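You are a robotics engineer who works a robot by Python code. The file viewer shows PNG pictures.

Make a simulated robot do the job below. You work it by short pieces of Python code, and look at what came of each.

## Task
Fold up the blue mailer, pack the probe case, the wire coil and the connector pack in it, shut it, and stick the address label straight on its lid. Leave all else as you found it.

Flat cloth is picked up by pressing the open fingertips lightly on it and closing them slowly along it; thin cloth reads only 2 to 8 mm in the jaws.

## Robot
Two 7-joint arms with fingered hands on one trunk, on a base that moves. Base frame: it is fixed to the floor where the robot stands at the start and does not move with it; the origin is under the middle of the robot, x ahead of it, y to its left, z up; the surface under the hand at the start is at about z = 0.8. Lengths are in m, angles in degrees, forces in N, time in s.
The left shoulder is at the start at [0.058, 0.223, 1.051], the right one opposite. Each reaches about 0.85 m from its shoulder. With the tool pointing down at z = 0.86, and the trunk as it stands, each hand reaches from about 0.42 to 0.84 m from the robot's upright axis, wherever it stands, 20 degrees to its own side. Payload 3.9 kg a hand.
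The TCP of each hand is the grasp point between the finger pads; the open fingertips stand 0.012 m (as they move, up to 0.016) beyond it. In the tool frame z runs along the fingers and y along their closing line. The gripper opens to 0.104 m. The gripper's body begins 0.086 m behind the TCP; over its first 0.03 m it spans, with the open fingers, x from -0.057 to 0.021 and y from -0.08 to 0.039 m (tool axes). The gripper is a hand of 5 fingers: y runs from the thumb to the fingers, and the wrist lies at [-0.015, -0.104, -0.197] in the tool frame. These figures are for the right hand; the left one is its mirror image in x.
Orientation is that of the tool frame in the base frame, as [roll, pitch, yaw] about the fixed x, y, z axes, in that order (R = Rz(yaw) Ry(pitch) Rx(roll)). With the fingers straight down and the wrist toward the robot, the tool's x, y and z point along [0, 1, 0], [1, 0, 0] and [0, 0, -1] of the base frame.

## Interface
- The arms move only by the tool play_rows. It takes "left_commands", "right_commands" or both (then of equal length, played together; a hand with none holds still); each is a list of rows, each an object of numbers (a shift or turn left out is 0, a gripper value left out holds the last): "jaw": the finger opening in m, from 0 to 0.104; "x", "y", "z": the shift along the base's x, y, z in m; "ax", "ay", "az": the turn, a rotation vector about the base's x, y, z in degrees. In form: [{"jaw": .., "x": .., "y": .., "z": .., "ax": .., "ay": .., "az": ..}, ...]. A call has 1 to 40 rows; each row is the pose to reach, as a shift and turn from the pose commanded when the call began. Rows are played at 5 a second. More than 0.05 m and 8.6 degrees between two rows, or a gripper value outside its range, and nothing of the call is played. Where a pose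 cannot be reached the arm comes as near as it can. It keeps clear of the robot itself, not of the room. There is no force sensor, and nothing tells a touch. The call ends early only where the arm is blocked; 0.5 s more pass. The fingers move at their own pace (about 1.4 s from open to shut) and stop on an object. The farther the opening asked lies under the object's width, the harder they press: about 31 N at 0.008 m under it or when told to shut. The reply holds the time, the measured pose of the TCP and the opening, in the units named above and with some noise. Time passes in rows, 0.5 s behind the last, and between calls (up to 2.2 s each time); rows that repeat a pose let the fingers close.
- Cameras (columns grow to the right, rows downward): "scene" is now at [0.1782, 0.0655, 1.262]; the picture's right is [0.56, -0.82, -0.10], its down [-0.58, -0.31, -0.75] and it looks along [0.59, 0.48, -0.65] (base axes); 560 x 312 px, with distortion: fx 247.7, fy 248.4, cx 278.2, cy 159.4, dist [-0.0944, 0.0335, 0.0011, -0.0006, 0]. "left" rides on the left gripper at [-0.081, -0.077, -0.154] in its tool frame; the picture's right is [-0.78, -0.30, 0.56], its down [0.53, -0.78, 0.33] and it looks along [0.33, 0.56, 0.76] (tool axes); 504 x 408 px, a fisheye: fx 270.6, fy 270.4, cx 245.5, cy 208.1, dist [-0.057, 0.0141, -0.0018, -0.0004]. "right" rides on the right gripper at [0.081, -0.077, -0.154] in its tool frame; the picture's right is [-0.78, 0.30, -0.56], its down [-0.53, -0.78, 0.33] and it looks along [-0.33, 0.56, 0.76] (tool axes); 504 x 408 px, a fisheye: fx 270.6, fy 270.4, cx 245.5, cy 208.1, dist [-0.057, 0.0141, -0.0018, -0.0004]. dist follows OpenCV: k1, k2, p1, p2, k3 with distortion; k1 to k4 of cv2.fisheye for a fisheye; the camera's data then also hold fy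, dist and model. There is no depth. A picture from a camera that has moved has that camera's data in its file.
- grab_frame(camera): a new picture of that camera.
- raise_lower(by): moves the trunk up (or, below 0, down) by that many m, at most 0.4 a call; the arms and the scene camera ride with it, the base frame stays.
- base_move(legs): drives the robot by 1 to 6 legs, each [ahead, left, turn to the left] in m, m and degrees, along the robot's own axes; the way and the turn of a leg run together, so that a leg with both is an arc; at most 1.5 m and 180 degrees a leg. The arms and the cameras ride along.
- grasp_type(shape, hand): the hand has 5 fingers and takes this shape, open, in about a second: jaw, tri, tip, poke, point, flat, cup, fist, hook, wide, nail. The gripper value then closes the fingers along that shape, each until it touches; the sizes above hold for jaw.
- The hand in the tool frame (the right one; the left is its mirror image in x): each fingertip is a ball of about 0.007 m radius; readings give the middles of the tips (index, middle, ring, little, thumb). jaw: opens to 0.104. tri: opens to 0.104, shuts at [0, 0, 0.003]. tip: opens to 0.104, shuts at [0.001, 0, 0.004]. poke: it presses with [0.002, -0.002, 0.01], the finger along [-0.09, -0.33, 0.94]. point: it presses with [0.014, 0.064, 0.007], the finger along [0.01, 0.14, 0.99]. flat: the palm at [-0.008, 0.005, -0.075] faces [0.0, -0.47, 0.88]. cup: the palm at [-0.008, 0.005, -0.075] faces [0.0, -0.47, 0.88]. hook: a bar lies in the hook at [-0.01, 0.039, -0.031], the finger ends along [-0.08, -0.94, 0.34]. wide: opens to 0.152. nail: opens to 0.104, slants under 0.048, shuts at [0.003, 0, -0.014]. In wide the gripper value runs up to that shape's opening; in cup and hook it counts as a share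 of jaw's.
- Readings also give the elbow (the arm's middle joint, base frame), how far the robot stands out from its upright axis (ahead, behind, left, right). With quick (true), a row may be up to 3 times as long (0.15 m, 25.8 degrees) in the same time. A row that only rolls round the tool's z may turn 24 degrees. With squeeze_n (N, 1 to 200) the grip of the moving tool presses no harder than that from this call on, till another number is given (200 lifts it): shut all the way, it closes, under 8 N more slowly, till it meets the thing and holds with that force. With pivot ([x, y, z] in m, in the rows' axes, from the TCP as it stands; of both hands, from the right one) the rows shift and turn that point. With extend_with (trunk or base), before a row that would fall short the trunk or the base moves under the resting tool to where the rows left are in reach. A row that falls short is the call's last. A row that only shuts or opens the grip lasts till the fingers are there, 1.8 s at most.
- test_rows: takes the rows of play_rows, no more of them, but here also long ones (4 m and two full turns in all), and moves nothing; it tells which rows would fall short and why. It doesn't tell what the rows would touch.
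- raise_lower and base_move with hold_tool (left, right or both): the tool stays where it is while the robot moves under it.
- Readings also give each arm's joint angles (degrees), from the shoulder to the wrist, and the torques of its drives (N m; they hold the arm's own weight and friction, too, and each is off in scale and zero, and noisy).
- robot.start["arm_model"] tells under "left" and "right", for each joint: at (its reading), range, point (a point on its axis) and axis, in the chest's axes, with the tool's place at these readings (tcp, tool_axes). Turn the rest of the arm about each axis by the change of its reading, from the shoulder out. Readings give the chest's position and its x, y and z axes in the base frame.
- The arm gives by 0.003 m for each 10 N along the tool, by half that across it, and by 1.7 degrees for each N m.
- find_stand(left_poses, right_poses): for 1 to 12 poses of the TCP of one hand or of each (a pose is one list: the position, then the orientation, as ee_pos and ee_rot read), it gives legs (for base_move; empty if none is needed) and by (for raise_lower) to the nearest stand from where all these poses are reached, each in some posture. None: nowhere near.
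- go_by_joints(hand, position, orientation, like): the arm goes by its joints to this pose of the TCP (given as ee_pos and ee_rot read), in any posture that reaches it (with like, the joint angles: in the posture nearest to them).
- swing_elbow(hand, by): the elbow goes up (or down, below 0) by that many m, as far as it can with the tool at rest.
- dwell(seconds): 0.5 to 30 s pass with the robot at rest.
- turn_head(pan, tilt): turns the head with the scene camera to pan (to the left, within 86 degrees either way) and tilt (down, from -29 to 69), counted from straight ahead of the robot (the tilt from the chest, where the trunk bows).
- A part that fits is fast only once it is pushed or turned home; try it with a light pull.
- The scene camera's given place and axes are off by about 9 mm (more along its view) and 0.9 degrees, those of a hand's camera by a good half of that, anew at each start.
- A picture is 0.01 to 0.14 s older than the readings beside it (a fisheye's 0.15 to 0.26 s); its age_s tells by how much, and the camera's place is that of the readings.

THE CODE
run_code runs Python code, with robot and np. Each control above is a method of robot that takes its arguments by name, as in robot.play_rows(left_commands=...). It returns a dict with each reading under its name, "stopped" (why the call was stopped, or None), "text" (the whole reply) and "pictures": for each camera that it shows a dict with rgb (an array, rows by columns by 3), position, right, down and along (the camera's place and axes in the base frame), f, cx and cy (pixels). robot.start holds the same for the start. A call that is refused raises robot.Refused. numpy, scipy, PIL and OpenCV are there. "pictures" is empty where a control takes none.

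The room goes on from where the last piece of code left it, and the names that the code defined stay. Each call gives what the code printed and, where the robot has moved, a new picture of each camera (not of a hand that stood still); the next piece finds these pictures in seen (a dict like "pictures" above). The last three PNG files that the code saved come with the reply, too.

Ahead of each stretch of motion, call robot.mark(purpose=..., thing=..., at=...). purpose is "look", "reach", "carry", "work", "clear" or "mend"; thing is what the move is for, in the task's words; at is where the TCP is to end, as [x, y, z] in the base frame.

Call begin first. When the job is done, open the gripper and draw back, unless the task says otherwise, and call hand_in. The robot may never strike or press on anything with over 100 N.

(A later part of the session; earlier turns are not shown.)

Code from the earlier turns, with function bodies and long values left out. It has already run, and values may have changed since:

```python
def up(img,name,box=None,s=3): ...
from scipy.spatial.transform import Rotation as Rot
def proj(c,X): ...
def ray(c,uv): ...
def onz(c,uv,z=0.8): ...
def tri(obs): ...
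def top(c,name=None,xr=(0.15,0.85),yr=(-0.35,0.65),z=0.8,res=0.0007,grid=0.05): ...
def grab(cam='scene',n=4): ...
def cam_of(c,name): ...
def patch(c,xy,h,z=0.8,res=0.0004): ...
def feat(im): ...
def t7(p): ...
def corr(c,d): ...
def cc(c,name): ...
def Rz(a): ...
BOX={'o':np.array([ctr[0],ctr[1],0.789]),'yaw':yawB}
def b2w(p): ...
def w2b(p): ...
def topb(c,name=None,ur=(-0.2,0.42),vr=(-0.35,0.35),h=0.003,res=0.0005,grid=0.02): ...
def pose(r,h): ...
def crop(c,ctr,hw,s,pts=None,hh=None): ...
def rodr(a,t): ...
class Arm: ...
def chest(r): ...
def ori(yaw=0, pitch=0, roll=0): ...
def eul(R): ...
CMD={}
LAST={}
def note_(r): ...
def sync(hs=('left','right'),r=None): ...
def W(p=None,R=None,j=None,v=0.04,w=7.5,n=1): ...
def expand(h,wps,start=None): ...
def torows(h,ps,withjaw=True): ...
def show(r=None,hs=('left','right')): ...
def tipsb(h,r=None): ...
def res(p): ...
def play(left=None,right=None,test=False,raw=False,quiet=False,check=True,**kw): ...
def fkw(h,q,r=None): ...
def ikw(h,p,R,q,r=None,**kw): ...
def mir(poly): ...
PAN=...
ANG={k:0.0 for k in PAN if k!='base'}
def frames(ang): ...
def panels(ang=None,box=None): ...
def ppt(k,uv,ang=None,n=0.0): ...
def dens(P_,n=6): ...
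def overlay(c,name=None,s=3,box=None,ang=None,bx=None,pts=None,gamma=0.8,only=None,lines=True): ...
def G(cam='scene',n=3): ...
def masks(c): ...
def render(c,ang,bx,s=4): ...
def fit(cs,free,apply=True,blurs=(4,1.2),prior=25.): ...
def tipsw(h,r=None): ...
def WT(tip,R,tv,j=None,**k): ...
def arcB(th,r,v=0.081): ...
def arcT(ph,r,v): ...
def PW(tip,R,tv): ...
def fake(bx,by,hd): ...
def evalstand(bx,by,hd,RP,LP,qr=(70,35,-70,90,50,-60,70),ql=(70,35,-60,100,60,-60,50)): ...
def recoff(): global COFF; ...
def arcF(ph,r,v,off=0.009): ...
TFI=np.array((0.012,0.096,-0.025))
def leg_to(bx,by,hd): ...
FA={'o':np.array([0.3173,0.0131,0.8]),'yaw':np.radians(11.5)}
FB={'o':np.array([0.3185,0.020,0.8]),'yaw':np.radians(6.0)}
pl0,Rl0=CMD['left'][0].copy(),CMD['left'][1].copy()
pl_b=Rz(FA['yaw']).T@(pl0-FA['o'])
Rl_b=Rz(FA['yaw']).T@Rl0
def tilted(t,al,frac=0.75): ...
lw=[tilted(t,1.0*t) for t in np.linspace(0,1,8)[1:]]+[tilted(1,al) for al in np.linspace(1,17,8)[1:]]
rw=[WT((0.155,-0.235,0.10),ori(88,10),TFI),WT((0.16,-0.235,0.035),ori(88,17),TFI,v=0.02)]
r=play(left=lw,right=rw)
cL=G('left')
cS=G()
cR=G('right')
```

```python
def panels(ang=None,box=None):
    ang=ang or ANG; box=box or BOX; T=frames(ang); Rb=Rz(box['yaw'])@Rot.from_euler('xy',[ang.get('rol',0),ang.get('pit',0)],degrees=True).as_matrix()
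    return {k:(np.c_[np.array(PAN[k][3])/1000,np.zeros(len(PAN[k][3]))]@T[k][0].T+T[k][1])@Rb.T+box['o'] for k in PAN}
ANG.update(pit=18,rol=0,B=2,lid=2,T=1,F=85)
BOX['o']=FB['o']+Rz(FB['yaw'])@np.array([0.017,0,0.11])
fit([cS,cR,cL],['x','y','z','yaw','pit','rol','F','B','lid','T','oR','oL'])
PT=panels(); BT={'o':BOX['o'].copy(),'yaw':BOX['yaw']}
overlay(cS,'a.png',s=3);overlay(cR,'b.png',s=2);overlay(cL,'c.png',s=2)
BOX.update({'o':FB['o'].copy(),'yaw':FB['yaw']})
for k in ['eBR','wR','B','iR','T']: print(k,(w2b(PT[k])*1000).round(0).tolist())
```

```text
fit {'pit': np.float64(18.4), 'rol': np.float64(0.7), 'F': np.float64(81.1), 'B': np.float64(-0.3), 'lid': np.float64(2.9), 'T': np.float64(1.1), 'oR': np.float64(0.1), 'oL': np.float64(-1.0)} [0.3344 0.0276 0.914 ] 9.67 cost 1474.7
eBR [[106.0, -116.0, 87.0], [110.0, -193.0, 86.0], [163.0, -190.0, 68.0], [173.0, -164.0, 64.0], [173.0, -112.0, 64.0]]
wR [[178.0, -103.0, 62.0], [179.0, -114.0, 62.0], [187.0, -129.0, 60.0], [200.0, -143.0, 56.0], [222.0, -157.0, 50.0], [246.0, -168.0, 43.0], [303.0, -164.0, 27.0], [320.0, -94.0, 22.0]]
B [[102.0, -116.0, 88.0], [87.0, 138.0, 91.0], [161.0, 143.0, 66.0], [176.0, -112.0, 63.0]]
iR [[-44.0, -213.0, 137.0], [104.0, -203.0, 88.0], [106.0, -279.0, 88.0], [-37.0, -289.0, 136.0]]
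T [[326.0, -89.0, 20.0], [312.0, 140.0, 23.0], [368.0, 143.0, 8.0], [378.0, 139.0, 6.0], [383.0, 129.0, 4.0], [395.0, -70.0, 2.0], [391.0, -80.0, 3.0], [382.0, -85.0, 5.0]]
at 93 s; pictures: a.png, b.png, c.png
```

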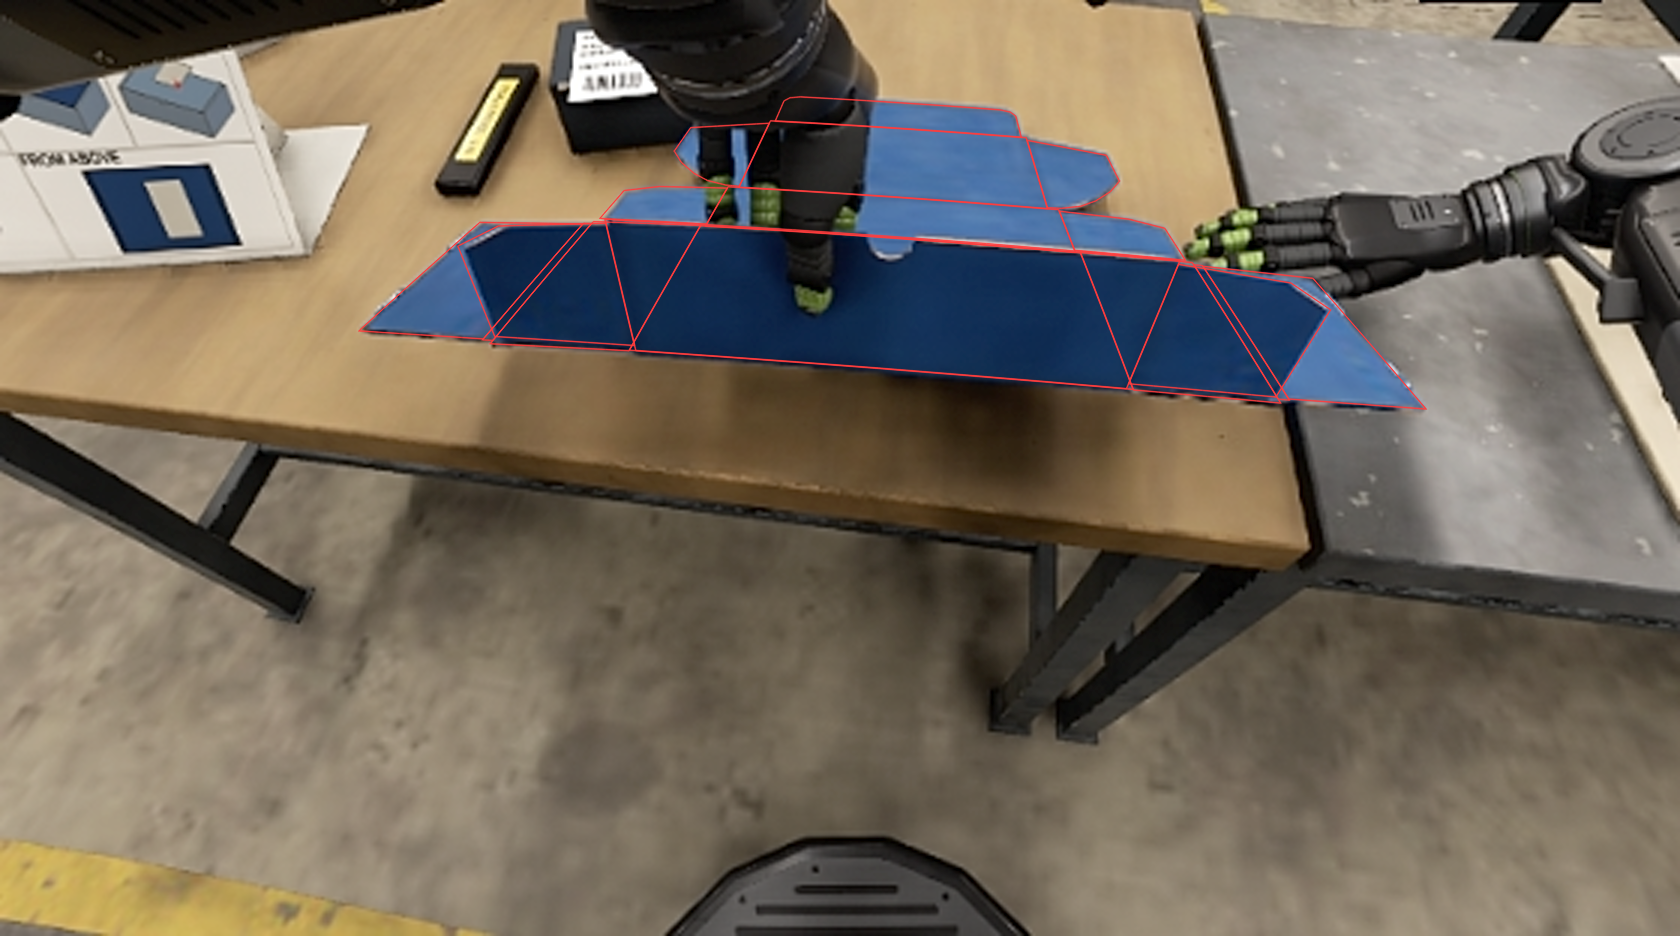

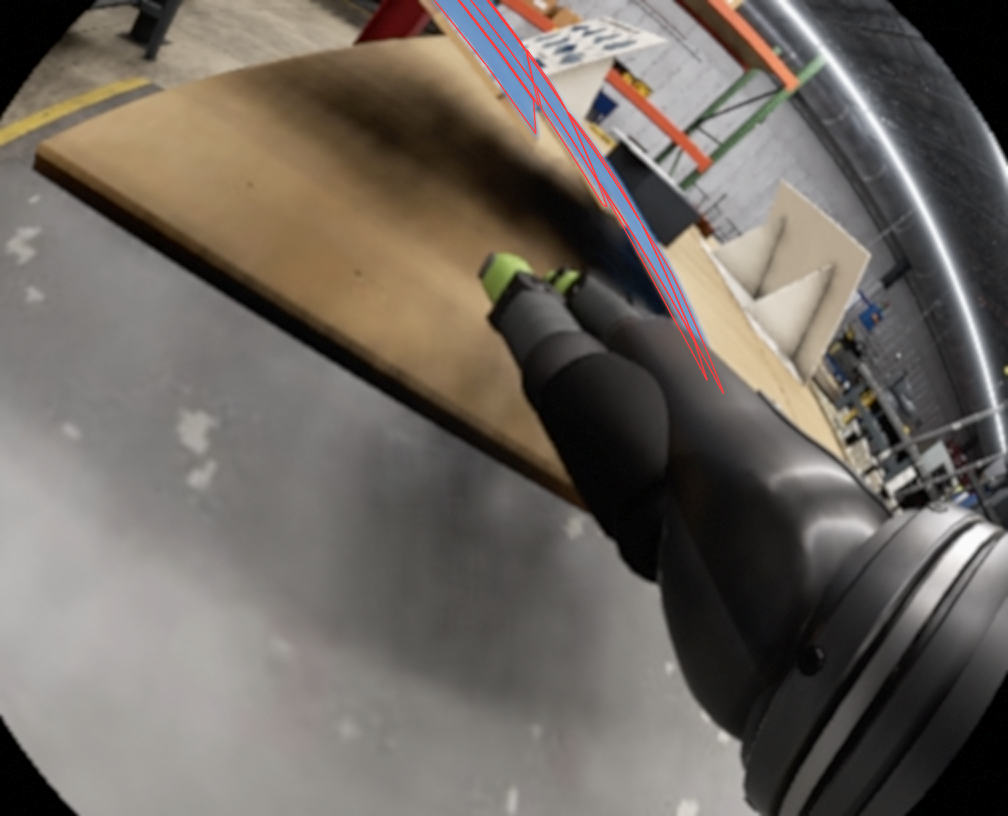

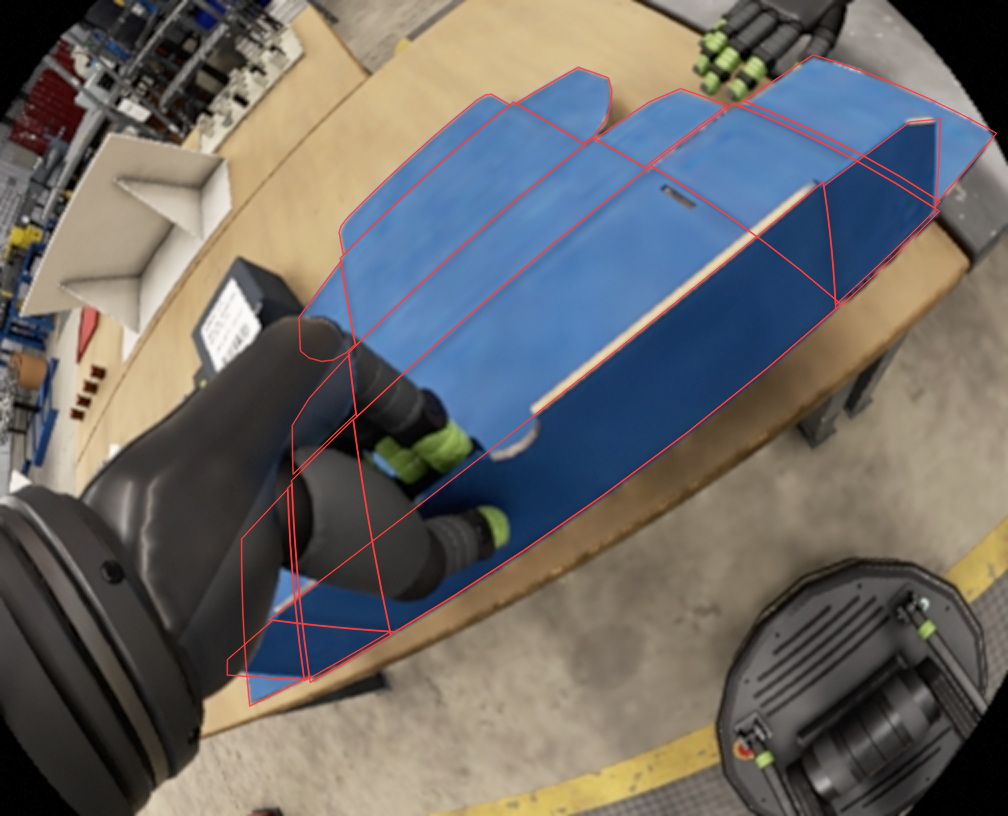

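```python
pl1,Rl1=CMD['left'][0].copy(),CMD['left'][1].copy()
Ry4=Rz(np.radians(-4))
rw=[WT((0.16,-0.21,0.028),ori(88,25),TFI,n=1),WT((0.16,-0.115,0.026),ori(88,27),TFI,v=0.025)]
robot.mark(purpose="reach",thing="blue mailer back wall",at=list(map(float,rw[-1]['p'])))
r=play(left=[W(pl1,Ry4@Rl1,n=3)],right=rw)
print(LAST['right_elbow'],tipsb('right'))
cL=G('left'); cS=G(); cR=G('right')
BOX.update({'o':BT['o'].copy(),'yaw':np.radians(7)})
fit([cS,cR,cL],['x','y','z','yaw','pit','rol','F','B','lid'])
PT=panels(); BT={'o':BOX['o'].copy(),'yaw':BOX['yaw']}
overlay(cS,'a.png',s=3);overlay(cR,'b.png',s=2)
BOX.update({'o':FB['o'].copy(),'yaw':FB['yaw']})
for k in ['eBR','B','iR','base']: print(k,(w2b(PT[k])*1000).round(0).tolist())
```

```text
rows 6 t 95.2
left box [-48.7  34.3 189.3] err mm [ 1.5 -1.5  0.5] deg [0.1 0.1 0.3] w 0.0 q [116.0, 25.3, -76.6, 115.8, 84.0, -94.9, 75.6] tq [14.08, 0.97, 6.46, -2.17, -0.51, 0.17, -0.06]
right box [ 169.8 -191.   -39.2] err mm [ 0.4 -1.4  0.7] deg [ 0.1  0.5 -0. ] w 0.0 q [62.8, 39.7, -41.0, 55.4, 117.8, -77.6, -83.6] tq [15.4, 4.93, 4.52, 4.08, 0.96, 0.32, 0.15]
[0.2106, -0.4196, 0.9118] [[ 0.1604 -0.1157  0.0271]
 [ 0.1846 -0.1066  0.0271]
 [ 0.205  -0.1168  0.026 ]
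 [ 0.2266 -0.1426  0.0237]
 [ 0.1305 -0.1608  0.0282]]
fit {'pit': np.float64(17.5), 'rol': np.float64(0.6), 'F': np.float64(83.1), 'B': np.float64(-8.7), 'lid': np.float64(12.7)} [0.3341 0.0306 0.9157] 7.41 cost 2677.7
eBR [[101.0, -117.0, 89.0], [103.0, -194.0, 89.0], [152.0, -192.0, 64.0], [163.0, -167.0, 59.0], [165.0, -115.0, 58.0]]
B [[98.0, -117.0, 91.0], [92.0, 138.0, 93.0], [162.0, 140.0, 59.0], [168.0, -115.0, 56.0]]
iR [[-53.0, -207.0, 138.0], [96.0, -204.0, 91.0], [95.0, -280.0, 91.0], [-49.0, -283.0, 137.0]]
base [[-58.0, -124.0, 140.0], [98.0, -120.0, 91.0], [92.0, 142.0, 93.0], [-64.0, 138.0, 143.0]]
at 95 s; pictures: scene, right, left, a.png, b.png
```

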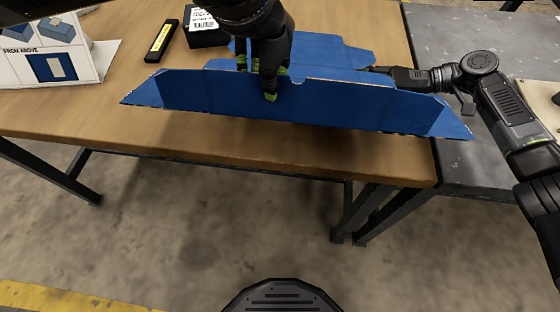

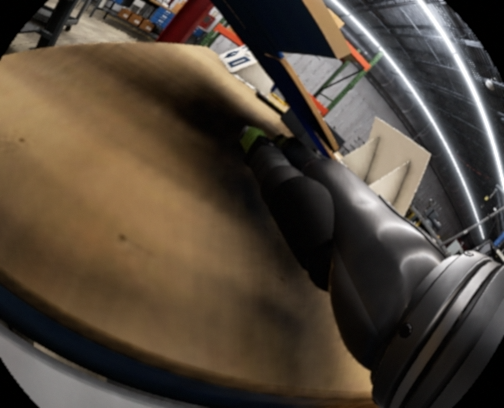

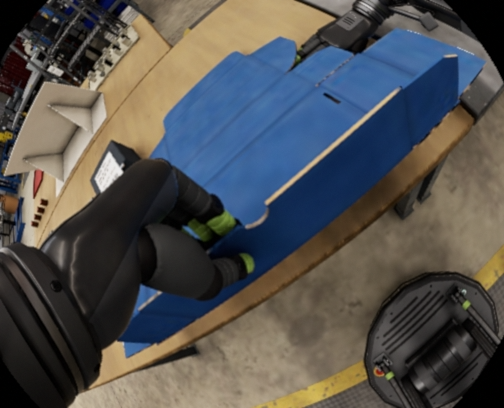

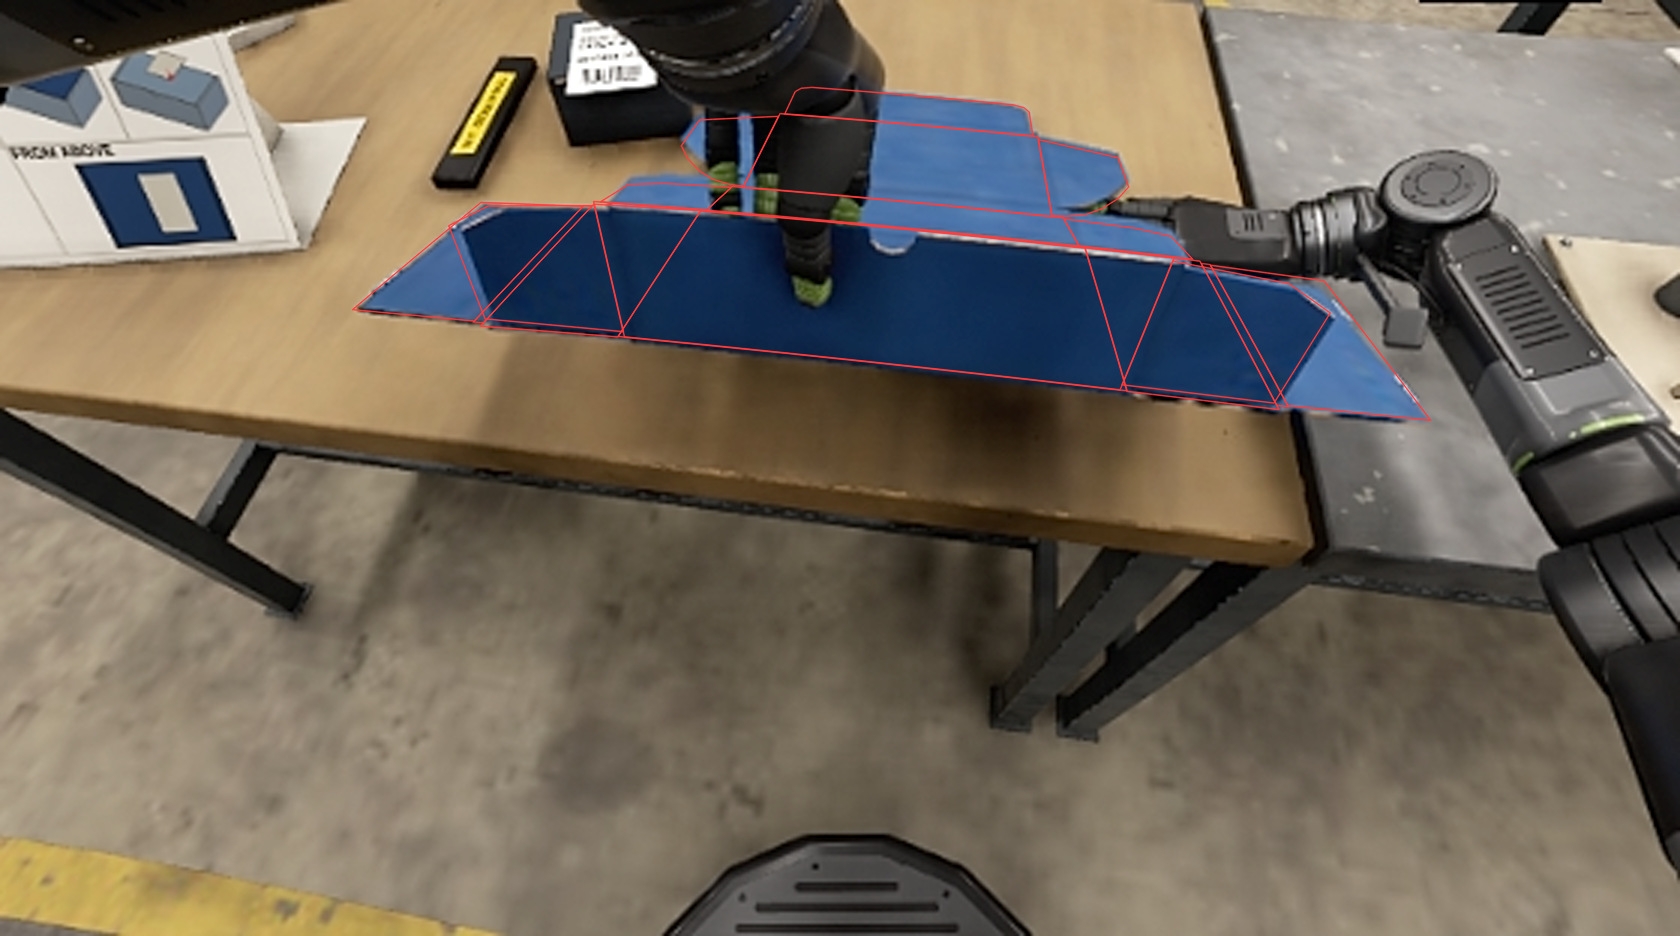

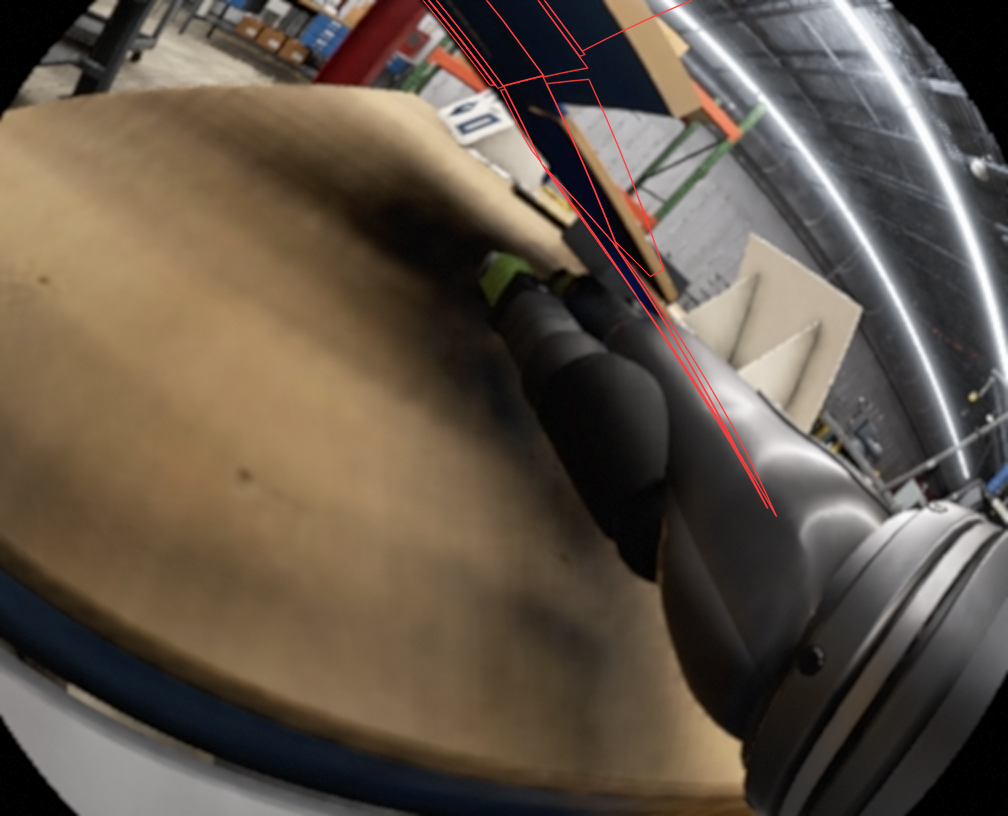

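```python
def low(al):
    w=tilted(1,al); return W(w['p']+Rz(FB['yaw'])@np.array([0,-0.004*(1-al/17),0]),Ry4@w['R'])
pe=low(0); 
lw=[low(al) for al in (15,12.5,10)]
Rend=Ry4@Rz(FB['yaw'])@Rot.from_euler('y',-8,degrees=True).as_matrix()@Rl_b
lw+=[W(pe['p']+Rz(FB['yaw'])@np.array([-0.007,0,0.012]),Rend,v=0.02),W(pe['p']+Rz(FB['yaw'])@np.array([-0.008,0,0.001]),Rend,v=0.006)]
robot.mark(purpose="work",thing="blue mailer",at=list(map(float,lw[-1]['p'])))
r=play(left=lw,right=[WT((0.16,-0.095,0.026),ori(88,28),TFI,n=2)])
cL=G('left'); cS=G(); cR=G('right')
ANG.update(pit=-10,rol=0,B=0,lid=-4,T=0,F=87,oR=0,oL=0)
BOX.update({'o':FB['o']+[0,0.005,0.012],'yaw':np.radians(7)})
fit([cS,cL],['x','y','z','yaw','pit','rol','F','B','lid'])
PT=panels(); BT={'o':BOX['o'].copy(),'yaw':BOX['yaw']}
overlay(cS,'a.png',s=3);overlay(cR,'b.png',s=2);overlay(cL,'c.png',s=2)
BOX.update({'o':FB['o'].copy(),'yaw':FB['yaw']})
for k in ['eBR','B','iR','iL','base']: print(k,(w2b(PT[k])*1000).round(0).tolist())
```

```text
rows 9 t 98.2
left box [-91.9  30.7  53.7] err mm [ 2.3 -1.1  0.7] deg [-0.2  0.2  0.1] w 0.0 q [100.4, 25.0, -96.1, 143.2, 37.4, -97.8, 101.4] tq [11.86, 0.15, 5.0, 0.36, -0.79, -0.19, -0.04]
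right box [ 170.4 -169.5  -40.5] err mm [ 1.  -1.1  0.6] deg [0.1 0.1 0.2] w 0.0 q [62.9, 38.4, -42.4, 56.0, 118.7, -75.2, -83.6] tq [16.36, 5.29, 4.35, 4.29, 1.12, 0.36, 0.18]
fit {'pit': np.float64(-8.0), 'rol': np.float64(-3.0), 'F': np.float64(69.6), 'B': np.float64(-0.8), 'lid': np.float64(0.7)} [0.317  0.0203 0.8172] 8.89 cost 982.0
eBR [[88.0, -122.0, 37.0], [92.0, -199.0, 41.0], [147.0, -197.0, 48.0], [158.0, -172.0, 48.0], [159.0, -119.0, 46.0]]
B [[85.0, -123.0, 36.0], [74.0, 132.0, 23.0], [151.0, 136.0, 33.0], [162.0, -119.0, 46.0]]
iR [[-69.0, -217.0, 18.0], [85.0, -210.0, 40.0], [86.0, -286.0, 44.0], [-64.0, -293.0, 23.0]]
iL [[-88.0, 211.0, -3.0], [66.0, 218.0, 18.0], [61.0, 294.0, 14.0], [-89.0, 287.0, -7.0]]
base [[-77.0, -134.0, 14.0], [85.0, -126.0, 36.0], [74.0, 135.0, 23.0], [-88.0, 127.0, 0.0]]
at 98 s; pictures: scene, right, left, a.png, b.png, c.png
```

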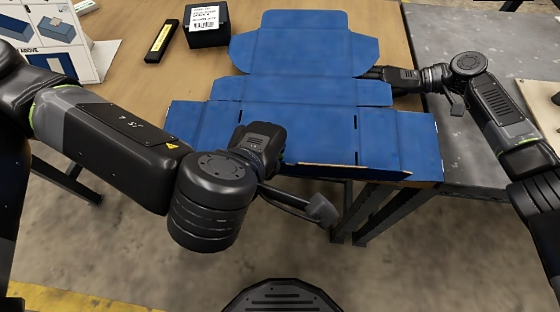

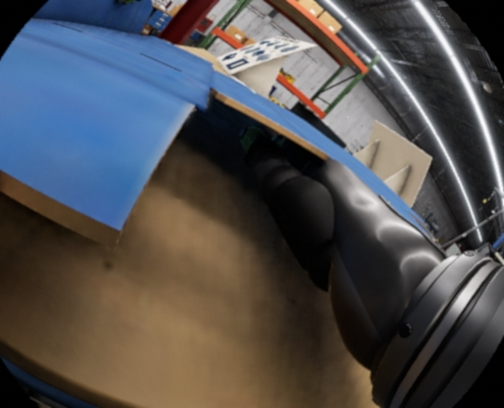

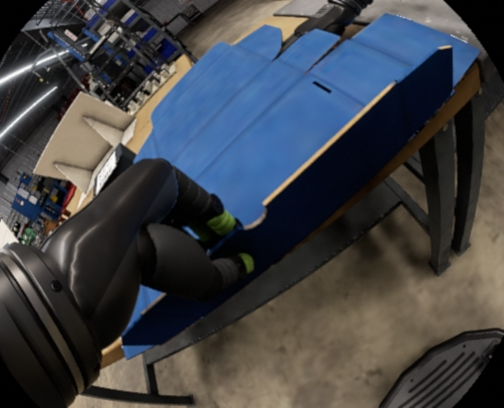

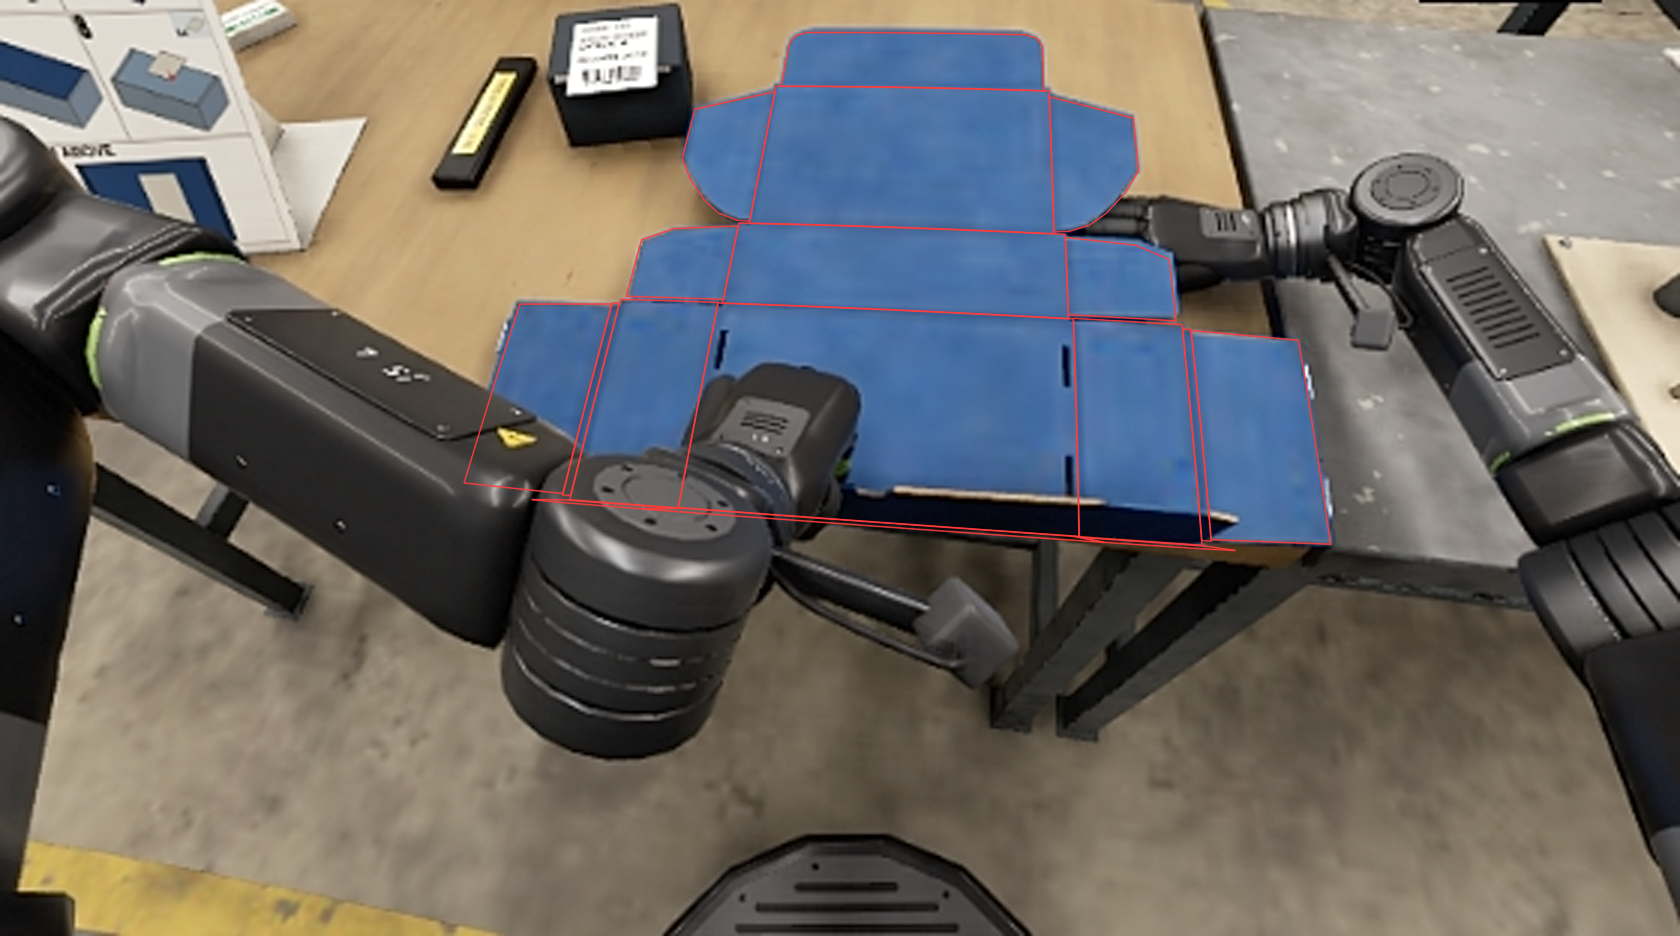

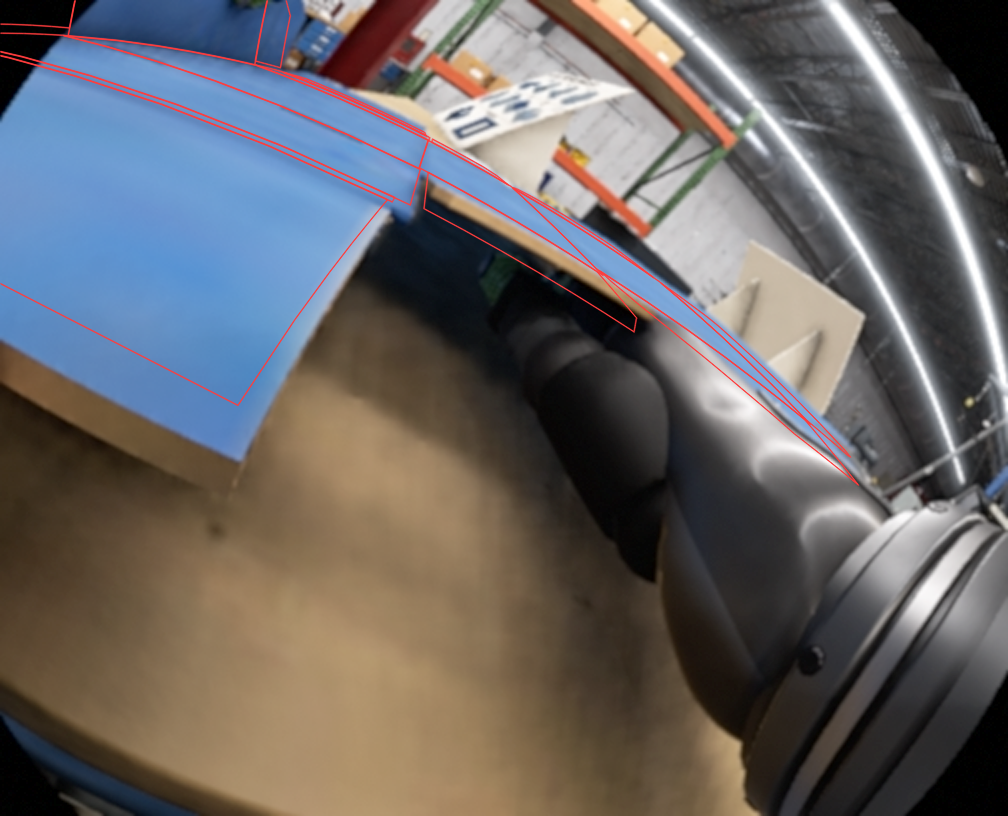

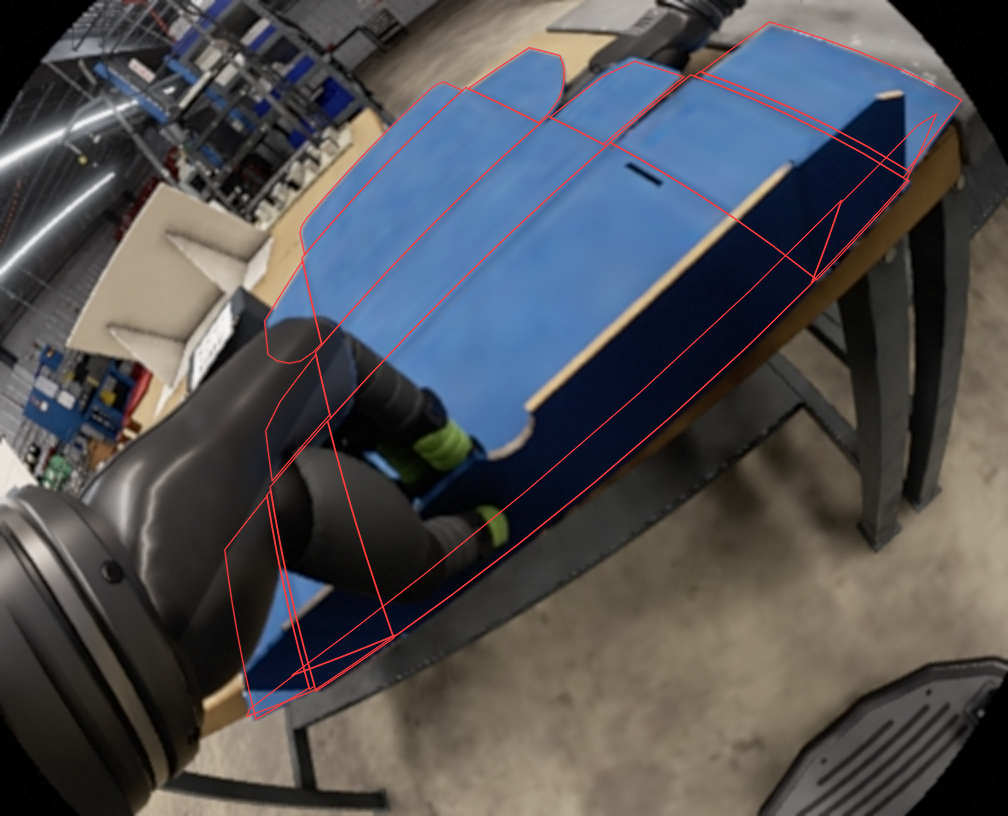

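```python
pl=CMD['left'][0].copy(); Rl=CMD['left'][1].copy()
robot.mark(purpose="reach",thing="blue mailer floor",at=list(map(float,b2w((-0.02,0.1,0.0)))))
r=play(left=[W(j=0.035,n=1),W(pl-Rl[:,2]*0.05,n=2),W(b2w((-0.075,0.10,0.125)),ori(-35,12))],squeeze_n=200)
r=note_(robot.grasp_type(shape='flat',hand='left'))
TFL=np.array((-0.012,0.096,-0.025))
r=play(left=[WT((-0.022,0.015,0.115),ori(-88,10),TFL)])
print(r['left_fingertips'],LAST['left_elbow'])
cL=G('left'); cS=G(); cR=G('right')
ANG.update(F=87); BOX.update({'o':BT['o'].copy(),'yaw':BT['yaw']})
fit([cS,cL],['x','y','z','yaw','pit','rol','B','lid'])
PT=panels(); BT={'o':BOX['o'].copy(),'yaw':BOX['yaw']}
overlay(cS,'a.png',s=3);overlay(cL,'c.png',s=2)
BOX.update({'o':FB['o'].copy(),'yaw':FB['yaw']})
for k in ['eBR','B','iR','iL','base','F','eFL']: print(k,(w2b(PT[k])*1000).round(0).tolist())
```

```text
rows 7 t 101.6
left box [-73.4  96.7 124.5] err mm [ 1.6 -3.3 -0.5] deg [-0.1  0.1  0.1] w 0.0352 q [108.7, 57.6, -86.4, 140.5, 64.7, -56.8, 49.2] tq [10.12, -0.14, 5.37, -1.02, -0.61, 0.71, -0.02]
rows 8 t 105.1
left box [-13.9 103.3  72.8] err mm [-0.7 -2.2 -0.9] deg [-0.2  0.4  0. ] w 0.0001 q [94.8, 46.2, -81.8, 101.2, 120.9, -60.9, -50.5] tq [14.58, 0.35, 6.58, 0.3, 0.58, 0.58, 0.0]
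[[-0.0114, 0.096, -0.0249], [0.011, 0.1052, -0.0208], [0.0319, 0.0983, -0.0238], [0.0548, 0.0741, -0.0326], [-0.0406, 0.0577, -0.0467]] [0.0095, 0.4254, 1.0369]
fit {'pit': np.float64(-4.6), 'rol': np.float64(-4.2), 'B': np.float64(-2.6), 'lid': np.float64(2.9)} [0.3148 0.022  0.8231] 9.3 cost 927.8
eBR [[88.0, -120.0, 40.0], [92.0, -196.0, 46.0], [147.0, -193.0, 48.0], [158.0, -168.0, 47.0], [159.0, -116.0, 43.0]]
B [[85.0, -120.0, 40.0], [71.0, 134.0, 22.0], [149.0, 138.0, 24.0], [162.0, -116.0, 43.0]]
iR [[-70.0, -216.0, 34.0], [85.0, -207.0, 46.0], [87.0, -283.0, 52.0], [-64.0, -291.0, 40.0]]
iL [[-92.0, 212.0, 2.0], [63.0, 221.0, 15.0], [57.0, 296.0, 9.0], [-94.0, 287.0, -3.0]]
base [[-78.0, -133.0, 27.0], [85.0, -123.0, 41.0], [71.0, 138.0, 21.0], [-92.0, 128.0, 8.0]]
F [[-79.0, -129.0, 27.0], [-92.0, 125.0, 8.0], [-102.0, 130.0, 84.0], [-89.0, -124.0, 103.0]]
eFL [[-92.0, 125.0, 12.0], [-96.0, 202.0, 6.0], [-104.0, 205.0, 61.0], [-104.0, 182.0, 75.0], [-102.0, 130.0, 82.0]]
at 105 s; pictures: scene, left, a.png, c.png
```

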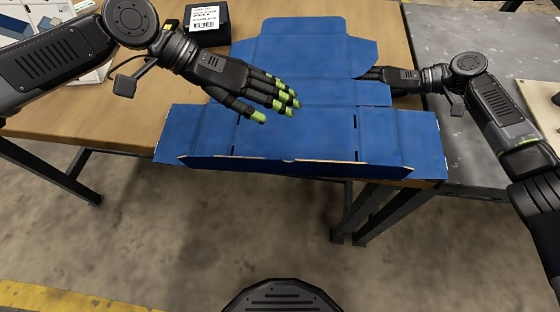

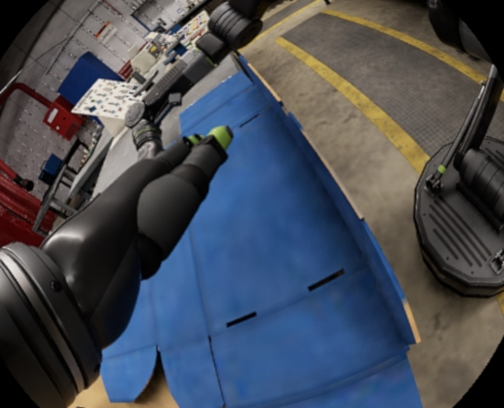

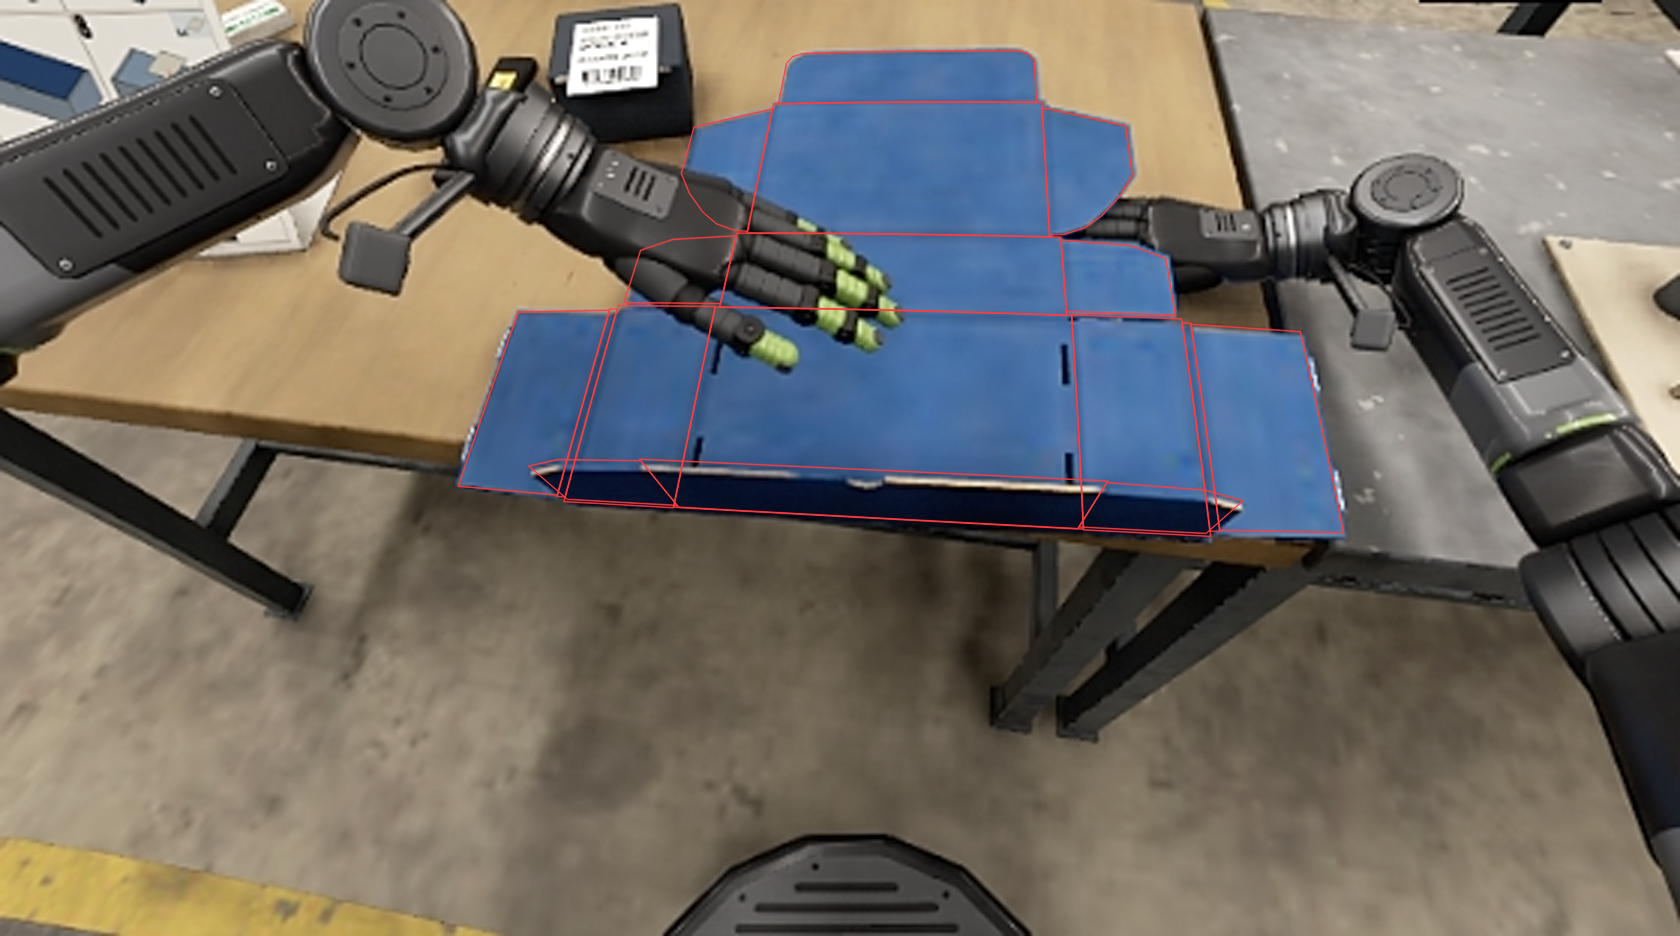

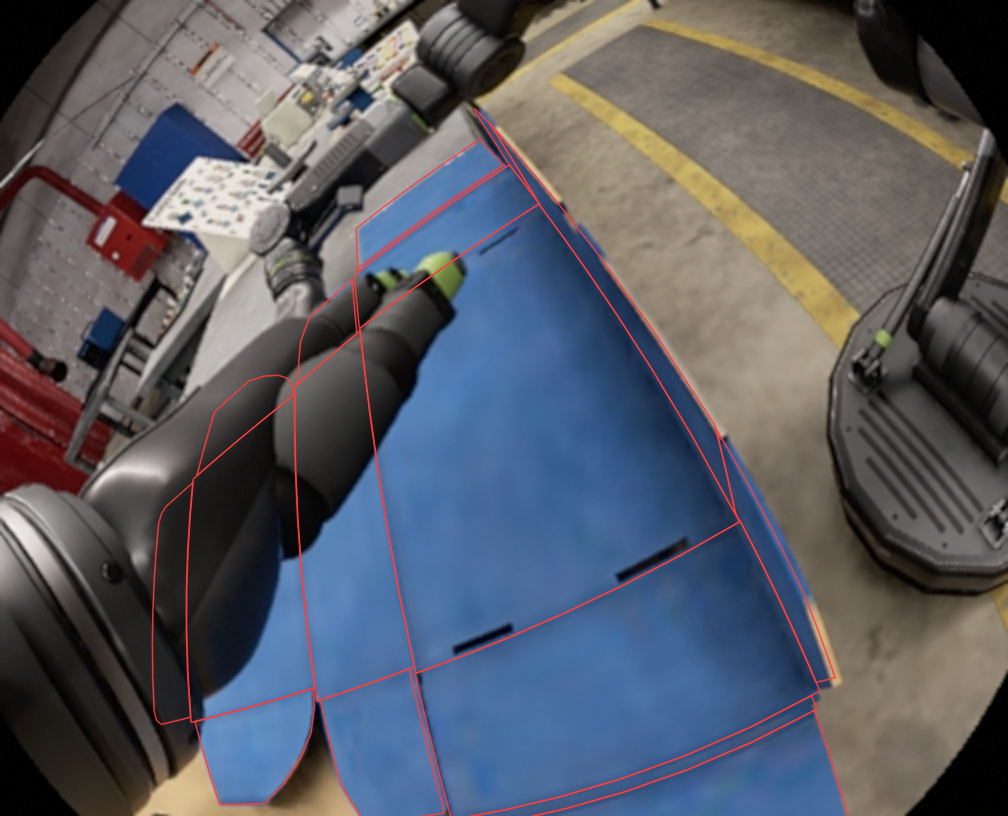

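```python
BOX.update({'o':np.array([0.3148,0.022,0.8]),'yaw':np.radians(9.3)})
lw=[WT((-0.02,0.0,0.04),ori(-88,14),TFL,v=0.03),WT((-0.02,0.0,-0.006),ori(-88,14),TFL,v=0.008)]
robot.mark(purpose="work",thing="blue mailer floor",at=list(map(float,lw[-1]['p'])))
r=play(left=lw)
print(tipsb('left')); print(tipsb('right')); show(hs=['right'])
cL=G('left'); cS=G(); cR=G('right')
ANG.update(pit=0,rol=0,B=25,lid=-4,eBR=5)
fit([cS,cL],['x','y','yaw','pit','B','lid','eBR'])
overlay(cS,'a.png',s=3);overlay(cR,'b.png',s=2);overlay(cL,'c.png',s=2);
```

```text
rows 9 t 107.5
left box [ -8.9  85.2 -44.7] err mm [ 2.2 -2.3  8.8] deg [-2.6 -0.7 -0.2] w 0.0001 q [78.2, 45.8, -83.6, 98.7, 118.4, -46.4, -62.9] tq [7.37, 3.2, 0.67, -1.08, -1.42, -1.0, 0.03]
[[-0.0191 -0.0026  0.011 ]
 [ 0.0052 -0.0133  0.0108]
 [ 0.0266 -0.0032  0.012 ]
 [ 0.0477  0.0252  0.0127]
 [-0.0488  0.0419  0.0161]]
[[ 0.1574 -0.1084  0.0226]
 [ 0.1813 -0.099   0.0248]
 [ 0.2018 -0.1099  0.0235]
 [ 0.2208 -0.1368  0.0224]
 [ 0.1256 -0.1506  0.0256]]
right box [ 162.8 -182.2  -41.9] err mm [-0.  -1.8 -0.8] deg [-0.2 -0.1  0.2] w 0.096 q [62.8, 38.1, -42.5, 55.7, 118.4, -75.2, -84.0] tq [19.68, 4.55, 5.87, 5.84, 2.08, 0.11, 0.27]
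fit {'pit': np.float64(-3.4), 'B': np.float64(38.0), 'lid': np.float64(-24.2), 'eBR': np.float64(21.9)} [0.3177 0.022  0.8   ] 9.78 cost 2823.4
at 108 s; pictures: scene, right, left, a.png, b.png, c.png
```

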